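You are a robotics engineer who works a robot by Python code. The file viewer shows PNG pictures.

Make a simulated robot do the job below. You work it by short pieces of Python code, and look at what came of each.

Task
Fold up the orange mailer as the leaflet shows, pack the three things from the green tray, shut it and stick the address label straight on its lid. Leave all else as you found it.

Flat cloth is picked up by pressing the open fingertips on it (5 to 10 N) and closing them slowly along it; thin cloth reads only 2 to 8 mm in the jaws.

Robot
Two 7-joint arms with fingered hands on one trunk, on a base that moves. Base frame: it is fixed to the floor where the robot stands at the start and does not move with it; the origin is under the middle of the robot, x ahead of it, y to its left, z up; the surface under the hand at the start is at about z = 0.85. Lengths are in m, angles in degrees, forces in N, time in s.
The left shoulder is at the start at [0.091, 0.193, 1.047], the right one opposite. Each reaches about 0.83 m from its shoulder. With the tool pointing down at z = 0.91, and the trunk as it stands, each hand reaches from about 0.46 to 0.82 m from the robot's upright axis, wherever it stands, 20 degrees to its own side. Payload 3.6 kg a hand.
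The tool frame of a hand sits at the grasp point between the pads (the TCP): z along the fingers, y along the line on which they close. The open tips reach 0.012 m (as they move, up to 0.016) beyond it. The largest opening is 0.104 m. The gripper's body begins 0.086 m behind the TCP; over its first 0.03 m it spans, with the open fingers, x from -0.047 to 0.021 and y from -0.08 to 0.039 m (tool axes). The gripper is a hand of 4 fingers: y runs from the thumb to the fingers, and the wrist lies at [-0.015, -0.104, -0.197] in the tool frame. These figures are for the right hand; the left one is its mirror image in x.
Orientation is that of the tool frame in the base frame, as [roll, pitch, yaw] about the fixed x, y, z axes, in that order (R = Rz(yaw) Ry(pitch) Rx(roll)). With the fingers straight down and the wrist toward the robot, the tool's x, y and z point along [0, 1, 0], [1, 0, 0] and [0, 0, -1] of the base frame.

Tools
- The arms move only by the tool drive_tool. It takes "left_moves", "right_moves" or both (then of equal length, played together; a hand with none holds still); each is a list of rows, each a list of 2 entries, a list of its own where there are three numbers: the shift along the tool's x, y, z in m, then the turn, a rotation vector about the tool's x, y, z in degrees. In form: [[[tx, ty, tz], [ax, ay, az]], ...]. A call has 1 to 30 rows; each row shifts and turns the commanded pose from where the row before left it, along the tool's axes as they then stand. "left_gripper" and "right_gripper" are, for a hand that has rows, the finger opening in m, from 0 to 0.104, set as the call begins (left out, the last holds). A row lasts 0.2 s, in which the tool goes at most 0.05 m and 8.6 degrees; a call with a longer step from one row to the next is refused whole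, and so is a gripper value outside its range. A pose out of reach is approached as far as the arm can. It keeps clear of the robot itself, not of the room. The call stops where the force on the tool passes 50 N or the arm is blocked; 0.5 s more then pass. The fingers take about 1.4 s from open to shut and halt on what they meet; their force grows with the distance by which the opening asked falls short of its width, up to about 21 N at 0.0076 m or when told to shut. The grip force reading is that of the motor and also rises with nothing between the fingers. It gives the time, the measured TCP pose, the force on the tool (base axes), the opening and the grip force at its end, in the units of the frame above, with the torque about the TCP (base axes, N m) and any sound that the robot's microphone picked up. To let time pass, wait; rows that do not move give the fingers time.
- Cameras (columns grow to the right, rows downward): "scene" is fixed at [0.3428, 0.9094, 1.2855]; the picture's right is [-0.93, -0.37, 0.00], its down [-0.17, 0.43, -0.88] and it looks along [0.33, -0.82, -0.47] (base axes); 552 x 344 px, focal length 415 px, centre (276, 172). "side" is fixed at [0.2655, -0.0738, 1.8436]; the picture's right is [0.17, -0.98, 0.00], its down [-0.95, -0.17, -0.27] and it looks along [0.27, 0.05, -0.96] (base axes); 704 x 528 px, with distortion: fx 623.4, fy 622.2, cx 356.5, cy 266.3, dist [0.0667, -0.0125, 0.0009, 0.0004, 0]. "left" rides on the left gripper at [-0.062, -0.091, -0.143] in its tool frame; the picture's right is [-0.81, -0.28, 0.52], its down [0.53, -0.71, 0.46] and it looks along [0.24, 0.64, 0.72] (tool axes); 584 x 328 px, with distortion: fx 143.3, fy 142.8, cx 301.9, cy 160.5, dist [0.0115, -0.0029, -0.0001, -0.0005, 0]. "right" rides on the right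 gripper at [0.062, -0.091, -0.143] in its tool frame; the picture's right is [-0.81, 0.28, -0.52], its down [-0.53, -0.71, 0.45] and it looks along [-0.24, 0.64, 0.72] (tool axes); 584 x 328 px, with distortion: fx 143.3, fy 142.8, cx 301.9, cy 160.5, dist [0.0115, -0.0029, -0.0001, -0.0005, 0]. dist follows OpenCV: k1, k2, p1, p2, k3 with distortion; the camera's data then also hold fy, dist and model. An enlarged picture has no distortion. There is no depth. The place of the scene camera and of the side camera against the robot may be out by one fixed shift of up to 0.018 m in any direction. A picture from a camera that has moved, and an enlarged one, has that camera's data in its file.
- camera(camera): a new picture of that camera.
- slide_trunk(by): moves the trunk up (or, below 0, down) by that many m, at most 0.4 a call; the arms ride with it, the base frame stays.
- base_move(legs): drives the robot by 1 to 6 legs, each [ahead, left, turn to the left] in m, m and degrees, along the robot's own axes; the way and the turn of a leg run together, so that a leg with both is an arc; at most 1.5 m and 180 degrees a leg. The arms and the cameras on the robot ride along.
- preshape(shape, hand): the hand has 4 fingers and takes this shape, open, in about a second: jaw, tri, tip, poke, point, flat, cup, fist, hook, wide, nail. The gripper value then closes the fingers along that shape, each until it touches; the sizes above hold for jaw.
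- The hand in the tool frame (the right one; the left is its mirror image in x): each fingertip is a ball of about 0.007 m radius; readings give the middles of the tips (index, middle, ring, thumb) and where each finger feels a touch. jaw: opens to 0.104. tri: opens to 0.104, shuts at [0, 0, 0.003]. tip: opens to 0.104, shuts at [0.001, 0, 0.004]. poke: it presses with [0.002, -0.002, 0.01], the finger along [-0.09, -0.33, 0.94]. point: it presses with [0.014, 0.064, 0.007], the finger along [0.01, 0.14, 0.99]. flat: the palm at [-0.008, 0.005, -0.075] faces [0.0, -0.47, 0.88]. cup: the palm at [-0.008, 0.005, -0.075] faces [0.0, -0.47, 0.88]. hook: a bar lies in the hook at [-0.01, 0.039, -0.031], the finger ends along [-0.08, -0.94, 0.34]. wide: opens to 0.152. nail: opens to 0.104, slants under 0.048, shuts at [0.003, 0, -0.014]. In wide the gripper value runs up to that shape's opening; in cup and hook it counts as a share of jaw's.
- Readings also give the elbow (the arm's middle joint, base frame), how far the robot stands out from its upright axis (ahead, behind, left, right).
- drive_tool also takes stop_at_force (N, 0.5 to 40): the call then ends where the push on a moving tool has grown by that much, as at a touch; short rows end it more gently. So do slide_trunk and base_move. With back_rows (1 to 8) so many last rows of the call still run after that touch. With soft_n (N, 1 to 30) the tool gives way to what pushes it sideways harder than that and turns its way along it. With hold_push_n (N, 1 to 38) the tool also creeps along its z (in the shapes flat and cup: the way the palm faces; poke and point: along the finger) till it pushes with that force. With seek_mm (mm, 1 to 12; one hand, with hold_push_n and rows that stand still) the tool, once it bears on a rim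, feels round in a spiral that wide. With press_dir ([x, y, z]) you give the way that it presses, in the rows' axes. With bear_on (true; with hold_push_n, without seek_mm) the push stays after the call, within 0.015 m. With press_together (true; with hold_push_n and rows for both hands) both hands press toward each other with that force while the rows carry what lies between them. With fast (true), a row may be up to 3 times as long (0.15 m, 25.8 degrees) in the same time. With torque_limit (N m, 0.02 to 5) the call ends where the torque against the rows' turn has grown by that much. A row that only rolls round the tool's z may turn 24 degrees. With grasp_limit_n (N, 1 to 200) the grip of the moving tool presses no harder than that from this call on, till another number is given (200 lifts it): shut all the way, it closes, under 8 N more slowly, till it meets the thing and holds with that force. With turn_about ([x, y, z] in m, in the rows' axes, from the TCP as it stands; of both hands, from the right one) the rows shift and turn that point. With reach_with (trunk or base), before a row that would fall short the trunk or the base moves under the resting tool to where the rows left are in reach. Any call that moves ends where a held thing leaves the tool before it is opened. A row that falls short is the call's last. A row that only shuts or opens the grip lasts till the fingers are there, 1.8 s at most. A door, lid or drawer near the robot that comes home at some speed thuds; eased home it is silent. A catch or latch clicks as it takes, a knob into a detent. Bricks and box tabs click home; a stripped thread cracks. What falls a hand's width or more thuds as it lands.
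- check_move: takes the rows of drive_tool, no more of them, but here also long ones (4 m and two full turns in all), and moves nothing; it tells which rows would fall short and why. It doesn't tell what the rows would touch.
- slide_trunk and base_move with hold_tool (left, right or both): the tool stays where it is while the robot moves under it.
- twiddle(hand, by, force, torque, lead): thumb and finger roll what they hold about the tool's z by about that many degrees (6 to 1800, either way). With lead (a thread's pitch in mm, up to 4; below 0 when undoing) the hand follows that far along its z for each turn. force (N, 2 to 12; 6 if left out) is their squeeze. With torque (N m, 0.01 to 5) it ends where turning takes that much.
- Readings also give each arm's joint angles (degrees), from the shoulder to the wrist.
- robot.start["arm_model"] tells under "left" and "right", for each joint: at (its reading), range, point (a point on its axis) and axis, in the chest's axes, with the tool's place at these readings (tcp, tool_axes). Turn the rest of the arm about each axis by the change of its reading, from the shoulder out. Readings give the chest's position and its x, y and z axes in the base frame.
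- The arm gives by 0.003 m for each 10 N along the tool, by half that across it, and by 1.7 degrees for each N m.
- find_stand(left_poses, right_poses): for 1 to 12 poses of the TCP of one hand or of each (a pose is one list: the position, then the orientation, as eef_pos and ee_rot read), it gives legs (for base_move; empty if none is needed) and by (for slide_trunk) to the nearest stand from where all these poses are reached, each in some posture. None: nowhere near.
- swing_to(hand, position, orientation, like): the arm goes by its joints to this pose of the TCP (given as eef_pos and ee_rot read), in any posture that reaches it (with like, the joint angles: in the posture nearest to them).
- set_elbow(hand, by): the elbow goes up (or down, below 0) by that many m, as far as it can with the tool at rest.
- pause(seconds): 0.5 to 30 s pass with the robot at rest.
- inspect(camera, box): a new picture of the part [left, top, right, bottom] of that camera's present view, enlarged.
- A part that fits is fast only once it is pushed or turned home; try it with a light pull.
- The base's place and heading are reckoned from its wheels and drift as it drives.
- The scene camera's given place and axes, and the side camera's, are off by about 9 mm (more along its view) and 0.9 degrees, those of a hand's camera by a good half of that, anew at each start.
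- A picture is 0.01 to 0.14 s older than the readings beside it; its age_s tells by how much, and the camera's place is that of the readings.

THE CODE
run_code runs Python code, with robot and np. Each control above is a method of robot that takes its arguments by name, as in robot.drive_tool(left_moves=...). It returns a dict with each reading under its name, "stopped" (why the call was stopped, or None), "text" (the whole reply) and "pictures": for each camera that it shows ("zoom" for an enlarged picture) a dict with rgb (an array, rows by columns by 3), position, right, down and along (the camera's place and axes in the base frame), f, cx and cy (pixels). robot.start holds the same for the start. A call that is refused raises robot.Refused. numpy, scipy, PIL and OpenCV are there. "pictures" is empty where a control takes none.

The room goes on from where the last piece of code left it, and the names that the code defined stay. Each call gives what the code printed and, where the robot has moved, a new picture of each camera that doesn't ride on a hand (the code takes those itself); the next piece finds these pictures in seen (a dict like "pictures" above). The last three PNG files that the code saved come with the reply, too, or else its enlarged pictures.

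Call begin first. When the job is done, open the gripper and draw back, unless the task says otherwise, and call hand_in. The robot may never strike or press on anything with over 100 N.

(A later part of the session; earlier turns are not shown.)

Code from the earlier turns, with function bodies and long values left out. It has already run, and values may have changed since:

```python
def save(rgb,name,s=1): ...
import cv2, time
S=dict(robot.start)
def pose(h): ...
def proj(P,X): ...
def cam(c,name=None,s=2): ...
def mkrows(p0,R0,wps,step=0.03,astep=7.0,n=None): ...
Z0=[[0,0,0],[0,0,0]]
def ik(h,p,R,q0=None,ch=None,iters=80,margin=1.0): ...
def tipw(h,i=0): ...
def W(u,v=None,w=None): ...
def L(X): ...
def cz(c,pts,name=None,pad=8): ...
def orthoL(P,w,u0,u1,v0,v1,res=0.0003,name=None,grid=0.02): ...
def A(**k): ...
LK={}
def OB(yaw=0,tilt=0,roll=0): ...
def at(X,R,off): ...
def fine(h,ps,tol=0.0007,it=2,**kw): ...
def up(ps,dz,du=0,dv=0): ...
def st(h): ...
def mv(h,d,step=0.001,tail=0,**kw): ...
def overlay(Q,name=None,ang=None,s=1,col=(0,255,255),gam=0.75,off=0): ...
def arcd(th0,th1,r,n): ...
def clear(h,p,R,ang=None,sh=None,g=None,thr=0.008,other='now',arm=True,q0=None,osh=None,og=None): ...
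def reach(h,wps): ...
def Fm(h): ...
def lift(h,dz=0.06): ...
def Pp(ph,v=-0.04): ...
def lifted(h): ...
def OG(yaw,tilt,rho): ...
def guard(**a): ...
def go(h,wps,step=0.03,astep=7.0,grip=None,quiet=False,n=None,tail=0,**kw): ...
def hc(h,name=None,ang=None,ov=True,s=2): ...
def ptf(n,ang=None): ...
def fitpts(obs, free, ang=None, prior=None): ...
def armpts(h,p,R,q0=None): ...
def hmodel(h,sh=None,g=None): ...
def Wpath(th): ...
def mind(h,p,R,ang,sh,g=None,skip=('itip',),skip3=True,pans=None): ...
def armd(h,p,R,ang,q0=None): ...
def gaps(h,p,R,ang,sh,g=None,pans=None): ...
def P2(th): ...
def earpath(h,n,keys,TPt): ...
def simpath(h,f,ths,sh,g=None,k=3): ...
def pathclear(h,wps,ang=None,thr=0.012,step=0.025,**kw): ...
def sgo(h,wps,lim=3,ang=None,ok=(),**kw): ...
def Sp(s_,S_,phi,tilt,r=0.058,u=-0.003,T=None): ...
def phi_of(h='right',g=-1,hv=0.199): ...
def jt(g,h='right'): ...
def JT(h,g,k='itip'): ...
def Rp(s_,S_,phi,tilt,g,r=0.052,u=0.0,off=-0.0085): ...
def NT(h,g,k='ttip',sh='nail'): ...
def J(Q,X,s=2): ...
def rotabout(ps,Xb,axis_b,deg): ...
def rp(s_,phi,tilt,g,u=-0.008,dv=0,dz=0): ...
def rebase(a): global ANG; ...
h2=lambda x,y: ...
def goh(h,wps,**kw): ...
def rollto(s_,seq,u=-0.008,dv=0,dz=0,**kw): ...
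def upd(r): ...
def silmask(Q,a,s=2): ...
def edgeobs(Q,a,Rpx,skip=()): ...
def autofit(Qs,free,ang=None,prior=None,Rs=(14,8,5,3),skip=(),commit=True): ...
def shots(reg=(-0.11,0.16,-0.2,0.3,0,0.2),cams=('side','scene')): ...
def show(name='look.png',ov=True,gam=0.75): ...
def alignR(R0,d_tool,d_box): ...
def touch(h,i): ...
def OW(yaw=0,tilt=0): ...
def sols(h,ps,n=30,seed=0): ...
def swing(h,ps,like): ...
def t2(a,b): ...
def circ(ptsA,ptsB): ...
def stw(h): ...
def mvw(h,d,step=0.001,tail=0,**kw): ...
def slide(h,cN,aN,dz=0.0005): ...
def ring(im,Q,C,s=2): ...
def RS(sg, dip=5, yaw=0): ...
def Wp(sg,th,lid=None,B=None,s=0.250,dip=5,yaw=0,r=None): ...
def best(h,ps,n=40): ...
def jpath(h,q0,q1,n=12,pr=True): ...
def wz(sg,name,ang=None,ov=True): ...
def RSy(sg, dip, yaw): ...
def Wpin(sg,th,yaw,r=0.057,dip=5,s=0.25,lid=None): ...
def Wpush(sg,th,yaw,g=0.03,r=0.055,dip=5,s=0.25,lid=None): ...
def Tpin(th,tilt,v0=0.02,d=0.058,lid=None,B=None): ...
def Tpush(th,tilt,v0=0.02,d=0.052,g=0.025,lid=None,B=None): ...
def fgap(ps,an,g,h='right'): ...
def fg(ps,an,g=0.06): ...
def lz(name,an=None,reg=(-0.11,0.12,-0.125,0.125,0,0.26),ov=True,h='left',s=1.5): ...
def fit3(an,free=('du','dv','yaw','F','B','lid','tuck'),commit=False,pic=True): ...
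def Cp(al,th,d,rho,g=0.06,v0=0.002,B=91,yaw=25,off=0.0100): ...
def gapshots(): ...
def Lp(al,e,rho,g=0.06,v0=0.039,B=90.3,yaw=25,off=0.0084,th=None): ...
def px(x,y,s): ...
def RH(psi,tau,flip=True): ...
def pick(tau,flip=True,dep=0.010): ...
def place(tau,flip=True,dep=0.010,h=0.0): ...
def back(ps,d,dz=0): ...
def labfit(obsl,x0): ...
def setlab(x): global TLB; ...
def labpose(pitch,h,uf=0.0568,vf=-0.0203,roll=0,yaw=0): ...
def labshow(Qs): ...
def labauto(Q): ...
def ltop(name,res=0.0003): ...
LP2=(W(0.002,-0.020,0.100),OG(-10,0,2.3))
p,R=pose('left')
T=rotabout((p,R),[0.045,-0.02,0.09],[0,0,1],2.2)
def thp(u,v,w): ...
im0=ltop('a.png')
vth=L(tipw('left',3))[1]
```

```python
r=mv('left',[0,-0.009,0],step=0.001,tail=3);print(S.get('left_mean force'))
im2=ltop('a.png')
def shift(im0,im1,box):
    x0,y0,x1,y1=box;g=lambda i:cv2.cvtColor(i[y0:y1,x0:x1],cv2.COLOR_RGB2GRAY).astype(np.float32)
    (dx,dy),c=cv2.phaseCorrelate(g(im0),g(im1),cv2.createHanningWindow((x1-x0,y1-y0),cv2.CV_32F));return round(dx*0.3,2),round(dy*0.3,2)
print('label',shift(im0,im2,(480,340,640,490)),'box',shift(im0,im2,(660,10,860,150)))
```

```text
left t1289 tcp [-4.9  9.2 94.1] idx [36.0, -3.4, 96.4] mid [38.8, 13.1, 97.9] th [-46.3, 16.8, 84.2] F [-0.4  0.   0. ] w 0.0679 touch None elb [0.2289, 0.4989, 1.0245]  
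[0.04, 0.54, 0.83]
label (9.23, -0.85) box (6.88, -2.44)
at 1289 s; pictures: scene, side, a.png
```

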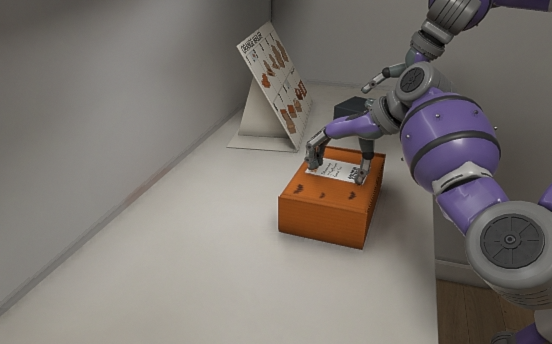

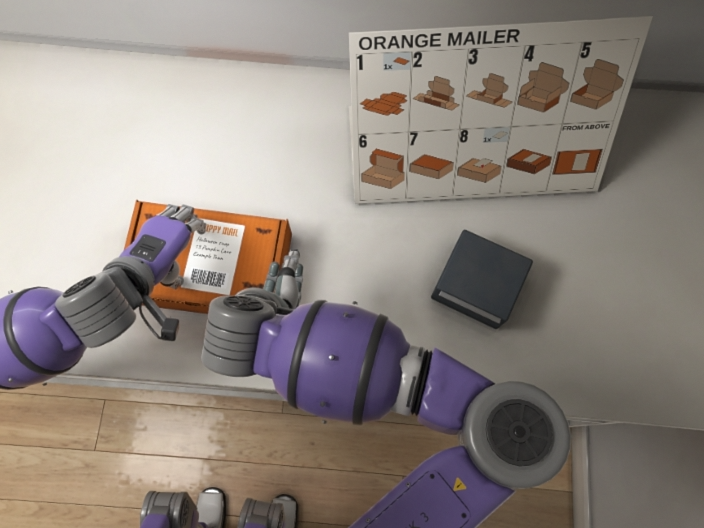

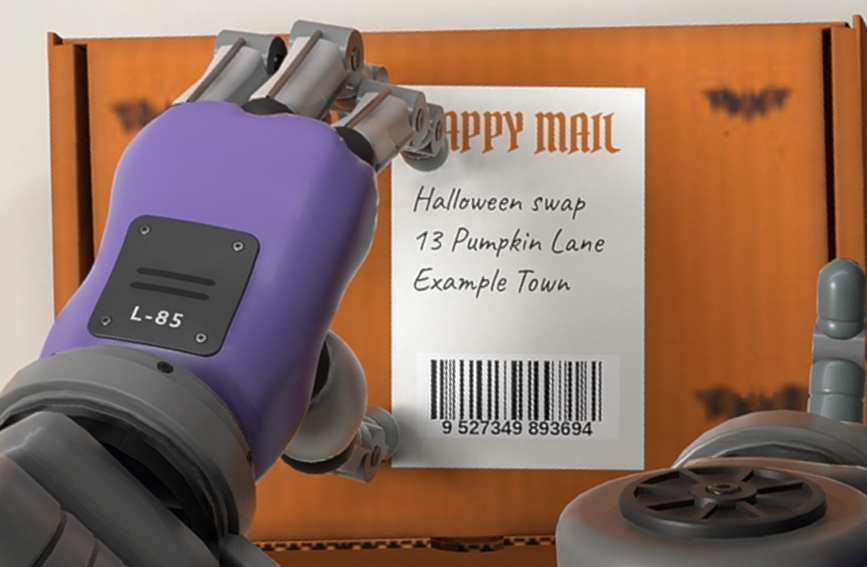

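```python
r=mv('left',[0,0.003,0.004],step=0.001);lift('left',0.03)
Qs=shots((-0.1,0.1,-0.15,0.14,0,0.1))
a=autofit(Qs,['du','dv','yaw'],ang=A(dv=-0.008,yaw=1.5),commit=True)
def pat(u,v,g,n=11,yaw=-10):
    T=(W(u,v,0.097),OG(yaw,0,1.8))
    goh('left',[up(T,0.012),T],grip=g,quiet=True)
    mv('left',[0,0,-0.014],step=0.001,stop_at_force=2)
    upd(robot.drive_tool(left_moves=[Z0]*10,hold_push_n=n));st('left')
    goh('left',[up(pose('left'),0.008)],step=0.002,quiet=True);goh('left',[up(T,0.012)],quiet=True)
pat(0.001,-0.017,0.02)
pat(0.0,-0.019,0.072)
pat(0.0,-0.036,0.072,yaw=-4)
pat(0.0,-0.004,0.072,yaw=-16)
im=ltop('a.png')
```

```text
left t1290 tcp [-4.2 10.4 97.1] idx [36.7, -2.3, 99.4] mid [39.5, 14.3, 100.9] th [-45.6, 18.1, 87.2] F [-0.  -0.2  0.3] w 0.0689 touch None elb [0.2293, 0.4995, 1.0256]  
left t1291 tcp [ -5.3  10.8 128.5] idx [35.6, -1.8, 130.8] mid [38.4, 14.7, 132.3] th [-46.7, 18.5, 118.6] F [-0.1  0.   0.3] w 0.0689 touch None elb [0.2394, 0.4996, 1.032]  
fit {'du': 0.0002, 'dv': -0.01, 'yaw': 1.3} n 179 med 0.29
{'c': array([0.5001, 0.2136, 0.85  ]), 'a': 2.171429468715955} {'base': 0.0, 'F': 89.3, 'B': 90.9, 'lid': 90.5, 'tuck': 89.0, 'eFL': 90.0, 'eBL': 90.0, 'SL': 90.0, 'TL': 90.0, 'IL': 90.0, 'wL': 92.2, 'eFR': 90.0, 'eBR': 90.0, 'SR': 90.0, 'TR': 90.0, 'IR': 90.0, 'wR': 84.0, 'pitch': 0.0}
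left t1295 tcp [  1.4 -15.5  88.8] idx [17.1, -23.8, 85.1] mid [20.1, -7.4, 85.3] th [-15.9, -13.1, 85.8] F [0.5 0.1 0.1] w 0.0206 touch [None, None, None, [-0.0038, -0.0211, 0.0128]] elb [0.2542, 0.4586, 1.0297] stopped in row 11 (left hand): the force on the tool changed by as much as was asked; the  
left t1297 tcp [  1.5 -17.   86.4] idx [13.4, -25.6, 83.3] mid [18.0, -8.5, 83.8] th [-10.2, -15.5, 84.8] F [ 0.2  0.5 10.6] w 0.018 touch [[-0.0096, 0.0126, 0.0108], [0.0069, 0.0121, 0.0115], None, [-0.0033, -0.0129, 0.0112]] elb [0.2537, 0.4608, 1.0299]  
left t1303 tcp [  1.4 -18.9  88.3] idx [41.6, -32.1, 86.3] mid [45.3, -15.4, 85.4] th [-42.1, -11.5, 84.6] F [-0.2  0.8  2. ] w 0.0712 touch [None, [0.008, 0.0426, 0.0116], None, None] elb [0.253, 0.4546, 1.0324] stopped in row 14 (left hand): the force on the tool changed by as much as was asked; the  
left t1306 tcp [  1.6 -18.9  88.1] idx [41.8, -32.1, 86.1] mid [45.6, -15.5, 85.2] th [-41.6, -11.1, 82.0] F [-1.   0.6  9.5] w 0.0749 touch [None, [0.0093, 0.043, 0.0118], None, [-0.004, -0.0494, 0.011]] elb [0.253, 0.4546, 1.0324]  
left t1312 tcp [  1.  -35.1  88.7] idx [43.3, -44.4, 86.6] mid [43.9, -27.5, 85.9] th [-42.7, -31.9, 84.7] F [-0.2 -0.8  0.8] w 0.0705 touch [None, [0.0079, 0.0436, 0.0121], None, None] elb [0.2567, 0.4338, 1.0261] stopped in row 13 (left hand): the force on the tool changed by as much as was asked; the  
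left t1315 tcp [  2.2 -34.9  87.3] idx [44.5, -44.2, 85.3] mid [46.2, -27.3, 85.9] th [-41.7, -30.8, 83.5] F [-1.4  1.4  8.8] w 0.0696 touch [None, [0.0086, 0.0421, 0.0122], None, [-0.0038, -0.0488, 0.011]] elb [0.2565, 0.4292, 1.0224]  
left t1320 tcp [ 1.  -2.4 89.1] idx [40.5, -20.3, 87.0] mid [45.7, -3.4, 86.9] th [-41.1, 10.3, 84.1] F [ 0.2 -0.1  1.2] w 0.0739 touch [None, [0.0072, 0.0428, 0.0124], None, None] elb [0.2465, 0.4733, 1.0275] stopped in row 10 (left hand): the force on the tool changed by as much as was asked; the  
left t1323 tcp [ 1.5 -2.2 88.9] idx [41.1, -20.0, 87.1] mid [46.2, -3.1, 86.9] th [-40.6, 10.3, 83.6] F [-1.1  1.5 11.5] w 0.072 touch [None, [0.0109, 0.0433, 0.0121], None, [-0.004, -0.0493, 0.0113]] elb [0.2435, 0.474, 1.0281]
at 1324 s; pictures: scene, side, a.png
```

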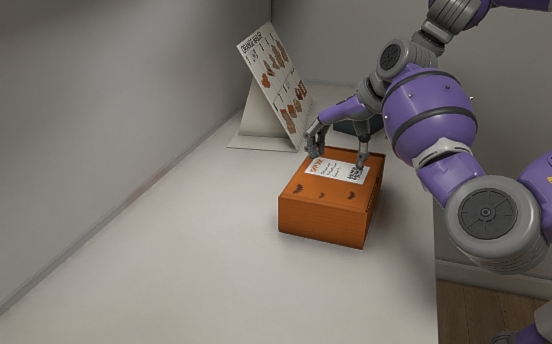

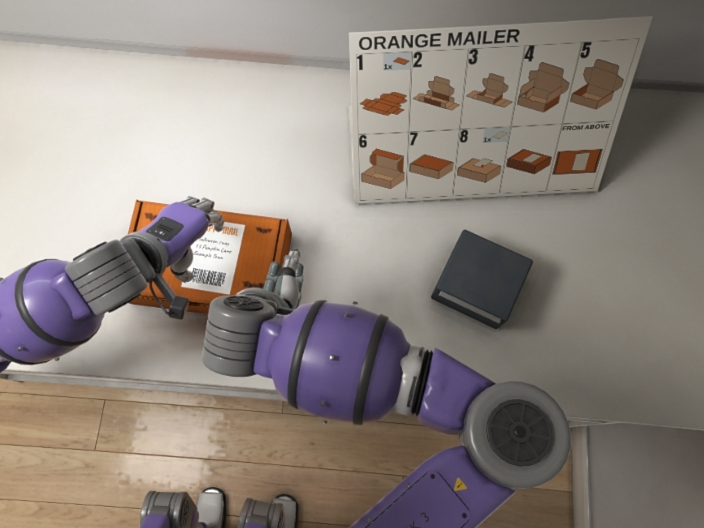

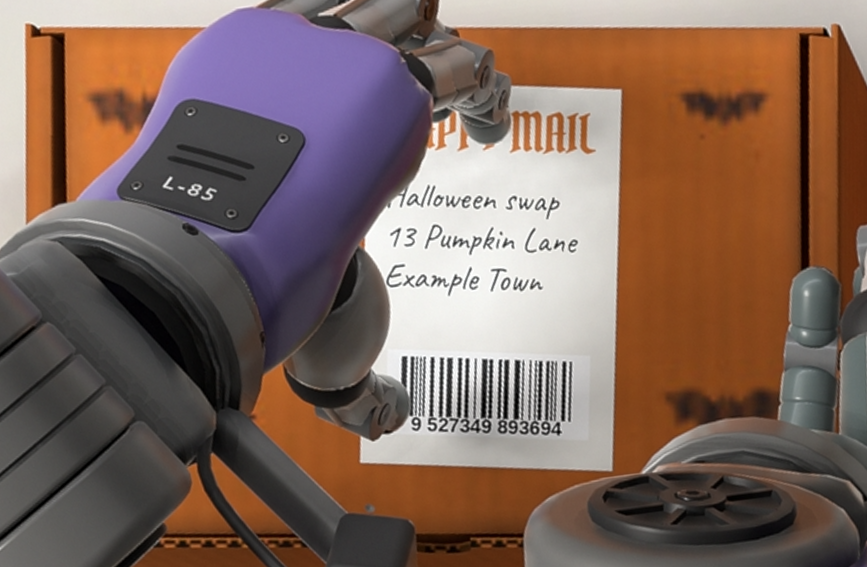

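```python
wl=[(W(-0.02,0.03,0.18),OB(-16)),(W(-0.09,0.25,0.25),OB(-20)),(W(-0.17,0.34,0.22),OB(-10,-10))]
sgo('left',wl,grip=0.104)
wr=[(np.array([0.50,-0.12,1.09]),RH(-12,25)),(np.array([0.47,-0.27,1.12]),RH(-25,30))]
pathclear('right',wr);reach('right',wr)
go('right',wr,step=0.02,astep=4,grip=0.104)
r=upd(robot.pause(seconds=15))
Qs=shots((-0.1,0.1,-0.14,0.14,0,0.1))
a=autofit(Qs,['du','dv','yaw','F','B'],commit=False)
overlay(Qs[0],'a.png',col=None,s=1.4);overlay(Qs[1],'b.png',col=None,s=2)
im=ltop('c.png')
```

```text
path left {}
left t1328 tcp [-171.5  339.3  221. ] idx [-116.8, 322.4, 208.1] mid [-112.8, 340.4, 207.1] th [-230.9, 349.2, 229.2] F [-0.1 -0.6  0.5] w 0.0988 touch None elb [0.0339, 0.6691, 1.112]  
path right {}
right every row is in reach
right t1332 tcp [ -47.9 -481.5  270. ] idx [-74.5, -474.6, 217.1] mid [-65.4, -460.4, 217.6] th [-20.8, -495.6, 320.6] F [-0.7  0.  -0.5] w 0.0981 touch None elb [0.1055, -0.3141, 1.245]  
fit {'du': 0.0, 'dv': -0.0, 'yaw': 0.0, 'F': 89.7, 'B': 90.2} n 217 med 0.26
at 1347 s; pictures: scene, side, a.png, b.png, c.png
```

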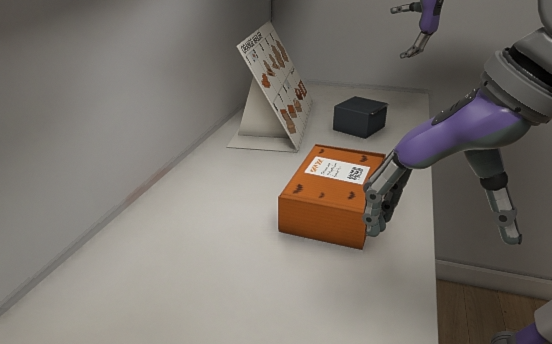

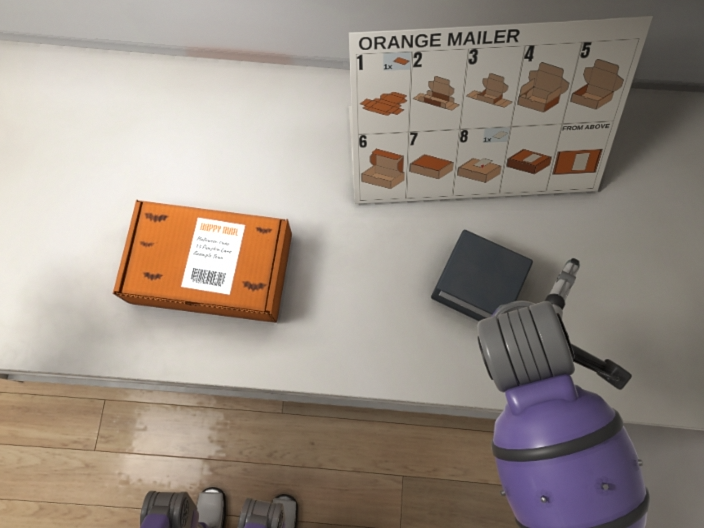

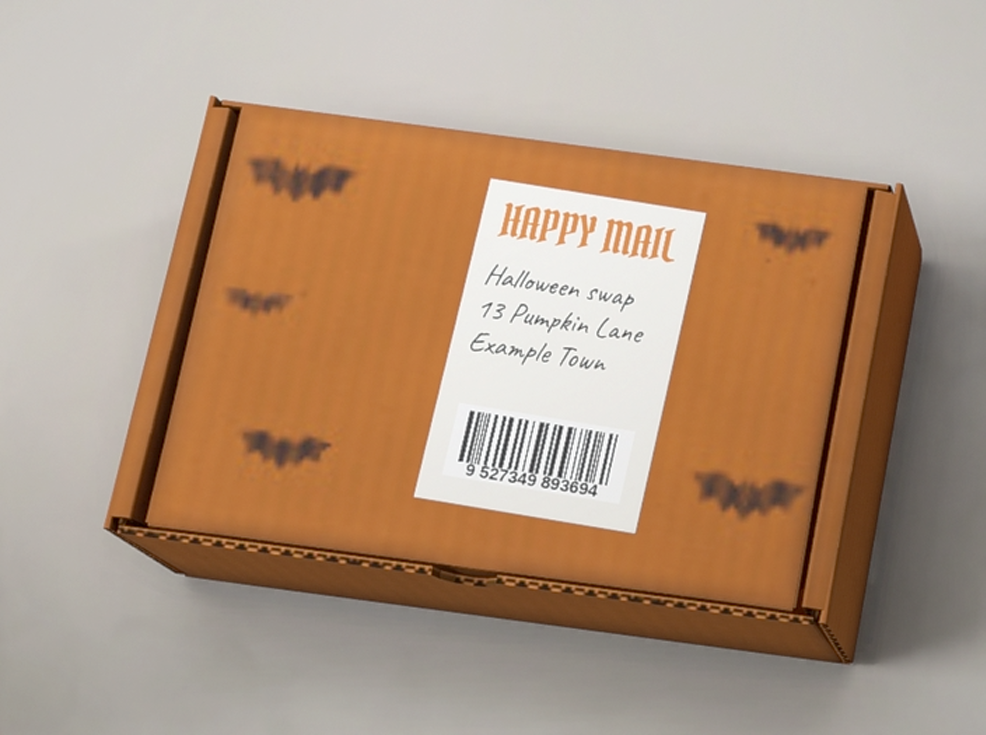

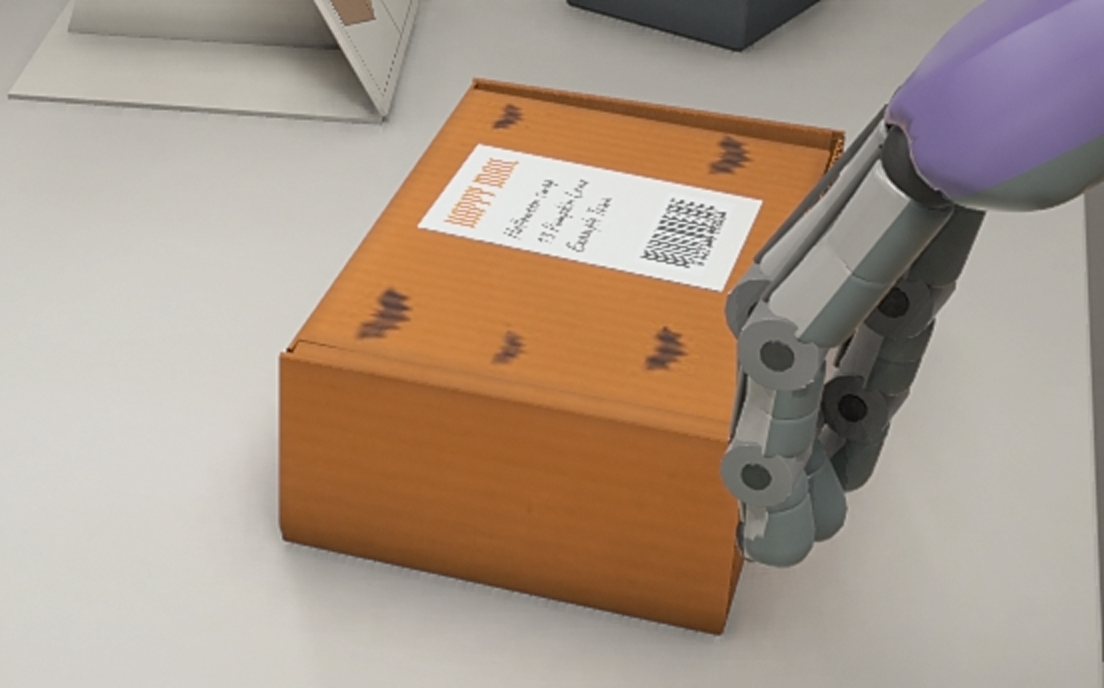

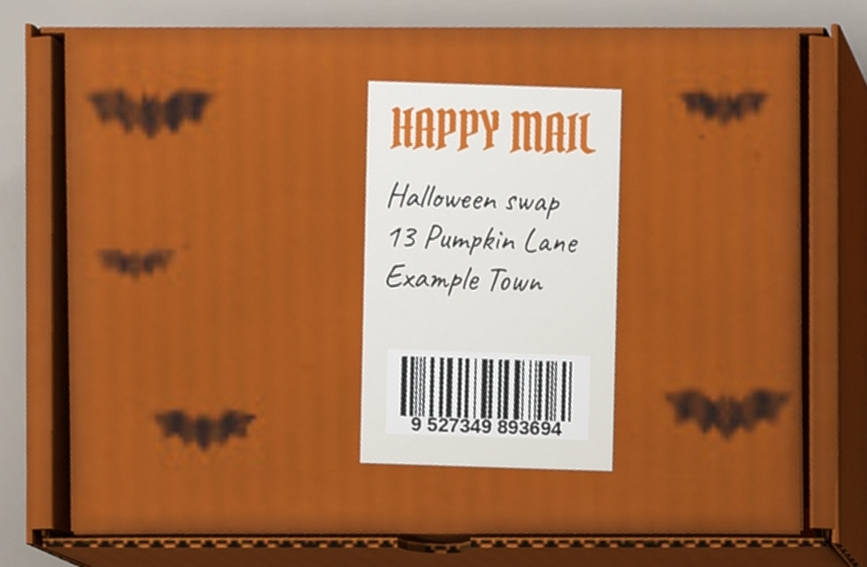

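```python
s0=robot.start['pictures'];print(s0.keys())
n1=cam('side')['rgb'];n2=cam('scene')['rgb']
save(np.hstack([s0['side']['rgb'],n1]),'a.png');save(np.hstack([s0['scene']['rgb'],n2]),'b.png')
Q=hc('left',None);im=overlay(Q,s=2,col=None)
for x,y in((0.66,0.81),(0.56,0.648),(0.399,0.75),(0.498,0.911)):
    u,v=proj(Q,np.array([x,y,0.86]))[0]*2;cv2.circle(im,(int(u),int(v)),6,(255,0,0),2)
save(im,'c.png')
r=upd(robot.pause(seconds=1));st('left');st('right')
```

```text
dict_keys(['scene', 'right', 'left', 'side'])
left t1348 tcp [-171.8  339.5  220.9] idx [-117.1, 322.7, 208.0] mid [-113.1, 340.7, 207.0] th [-231.2, 349.4, 229.1] F [-0.2  0.2  0.7] w 0.0988 touch None elb [0.0339, 0.6691, 1.112]  
right t1348 tcp [ -47.7 -481.1  269.9] idx [-74.2, -474.3, 216.9] mid [-65.0, -460.1, 217.4] th [-20.7, -495.1, 320.6] F [-0.1 -0.3  0.6] w 0.0981 touch None elb [0.1078, -0.3114, 1.2465]
at 1348 s; pictures: scene, side, a.png, b.png, c.png
```

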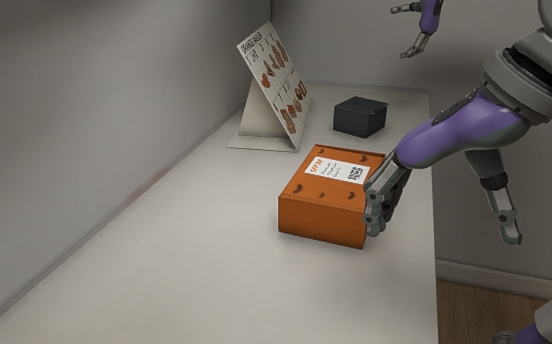

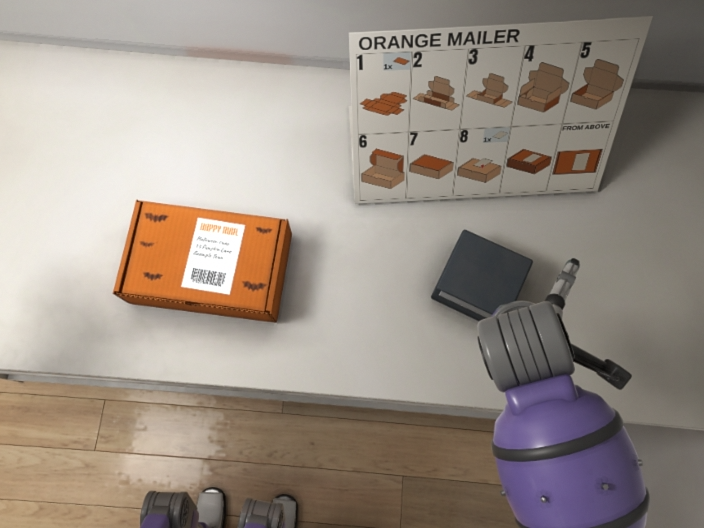

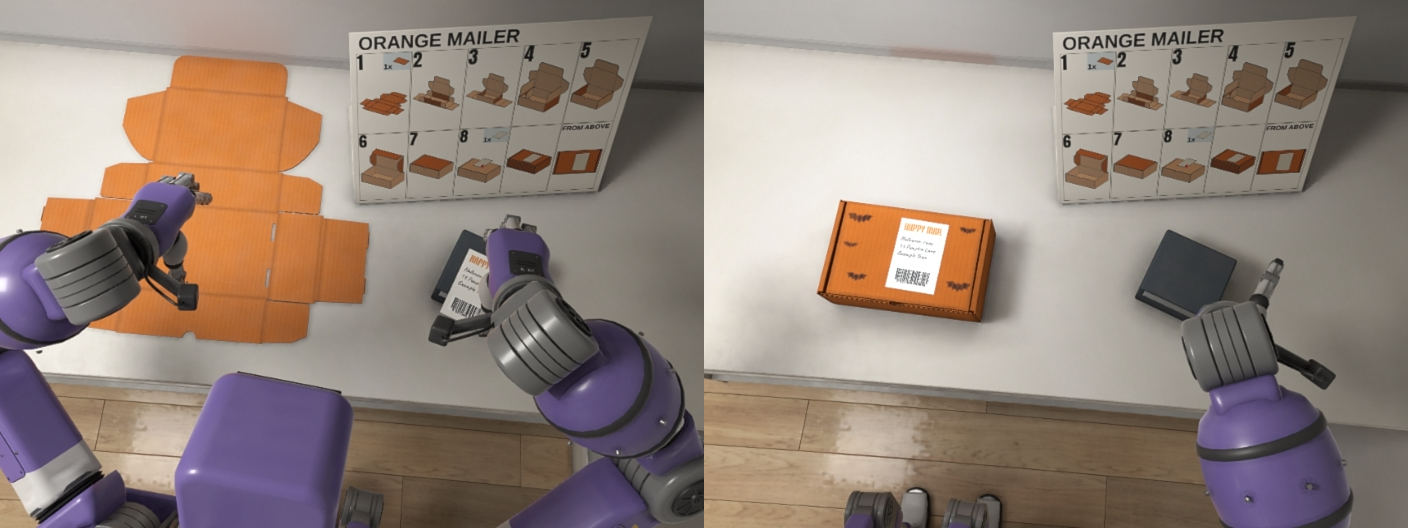

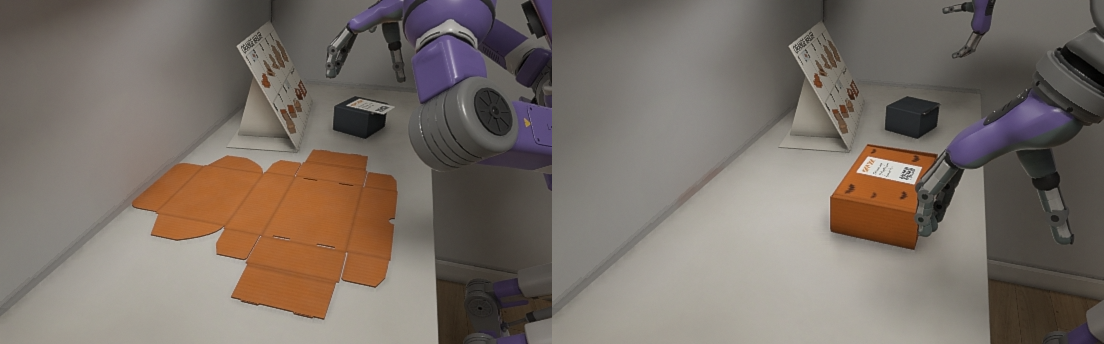

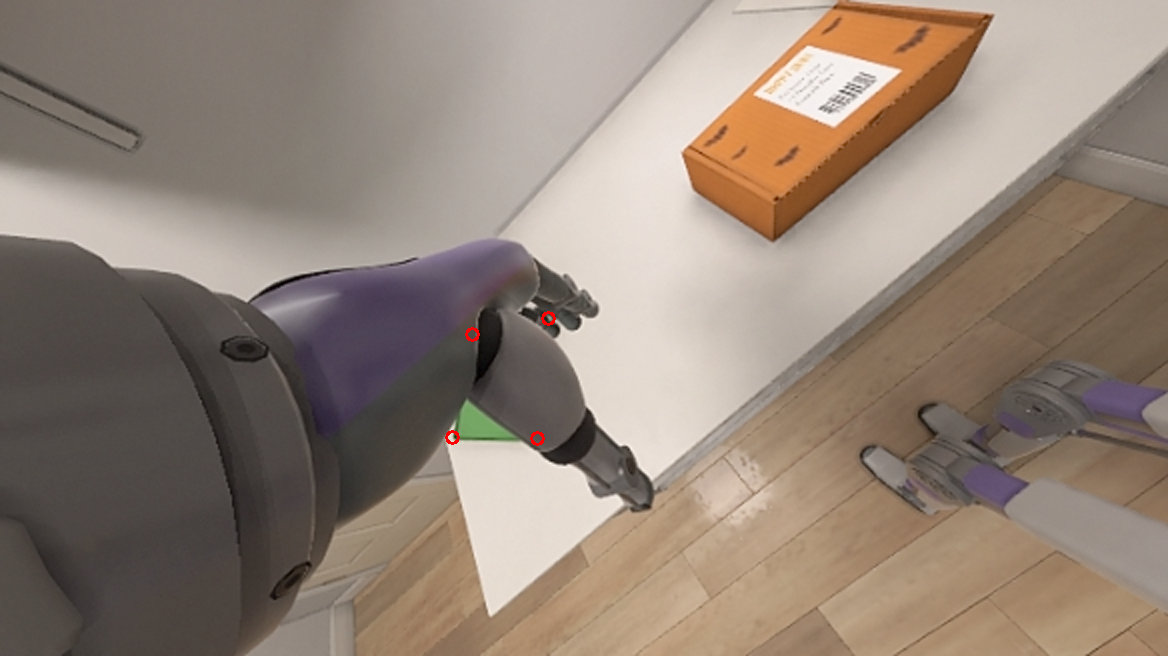

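Request:
hand_in()

```text
Handed in.
```

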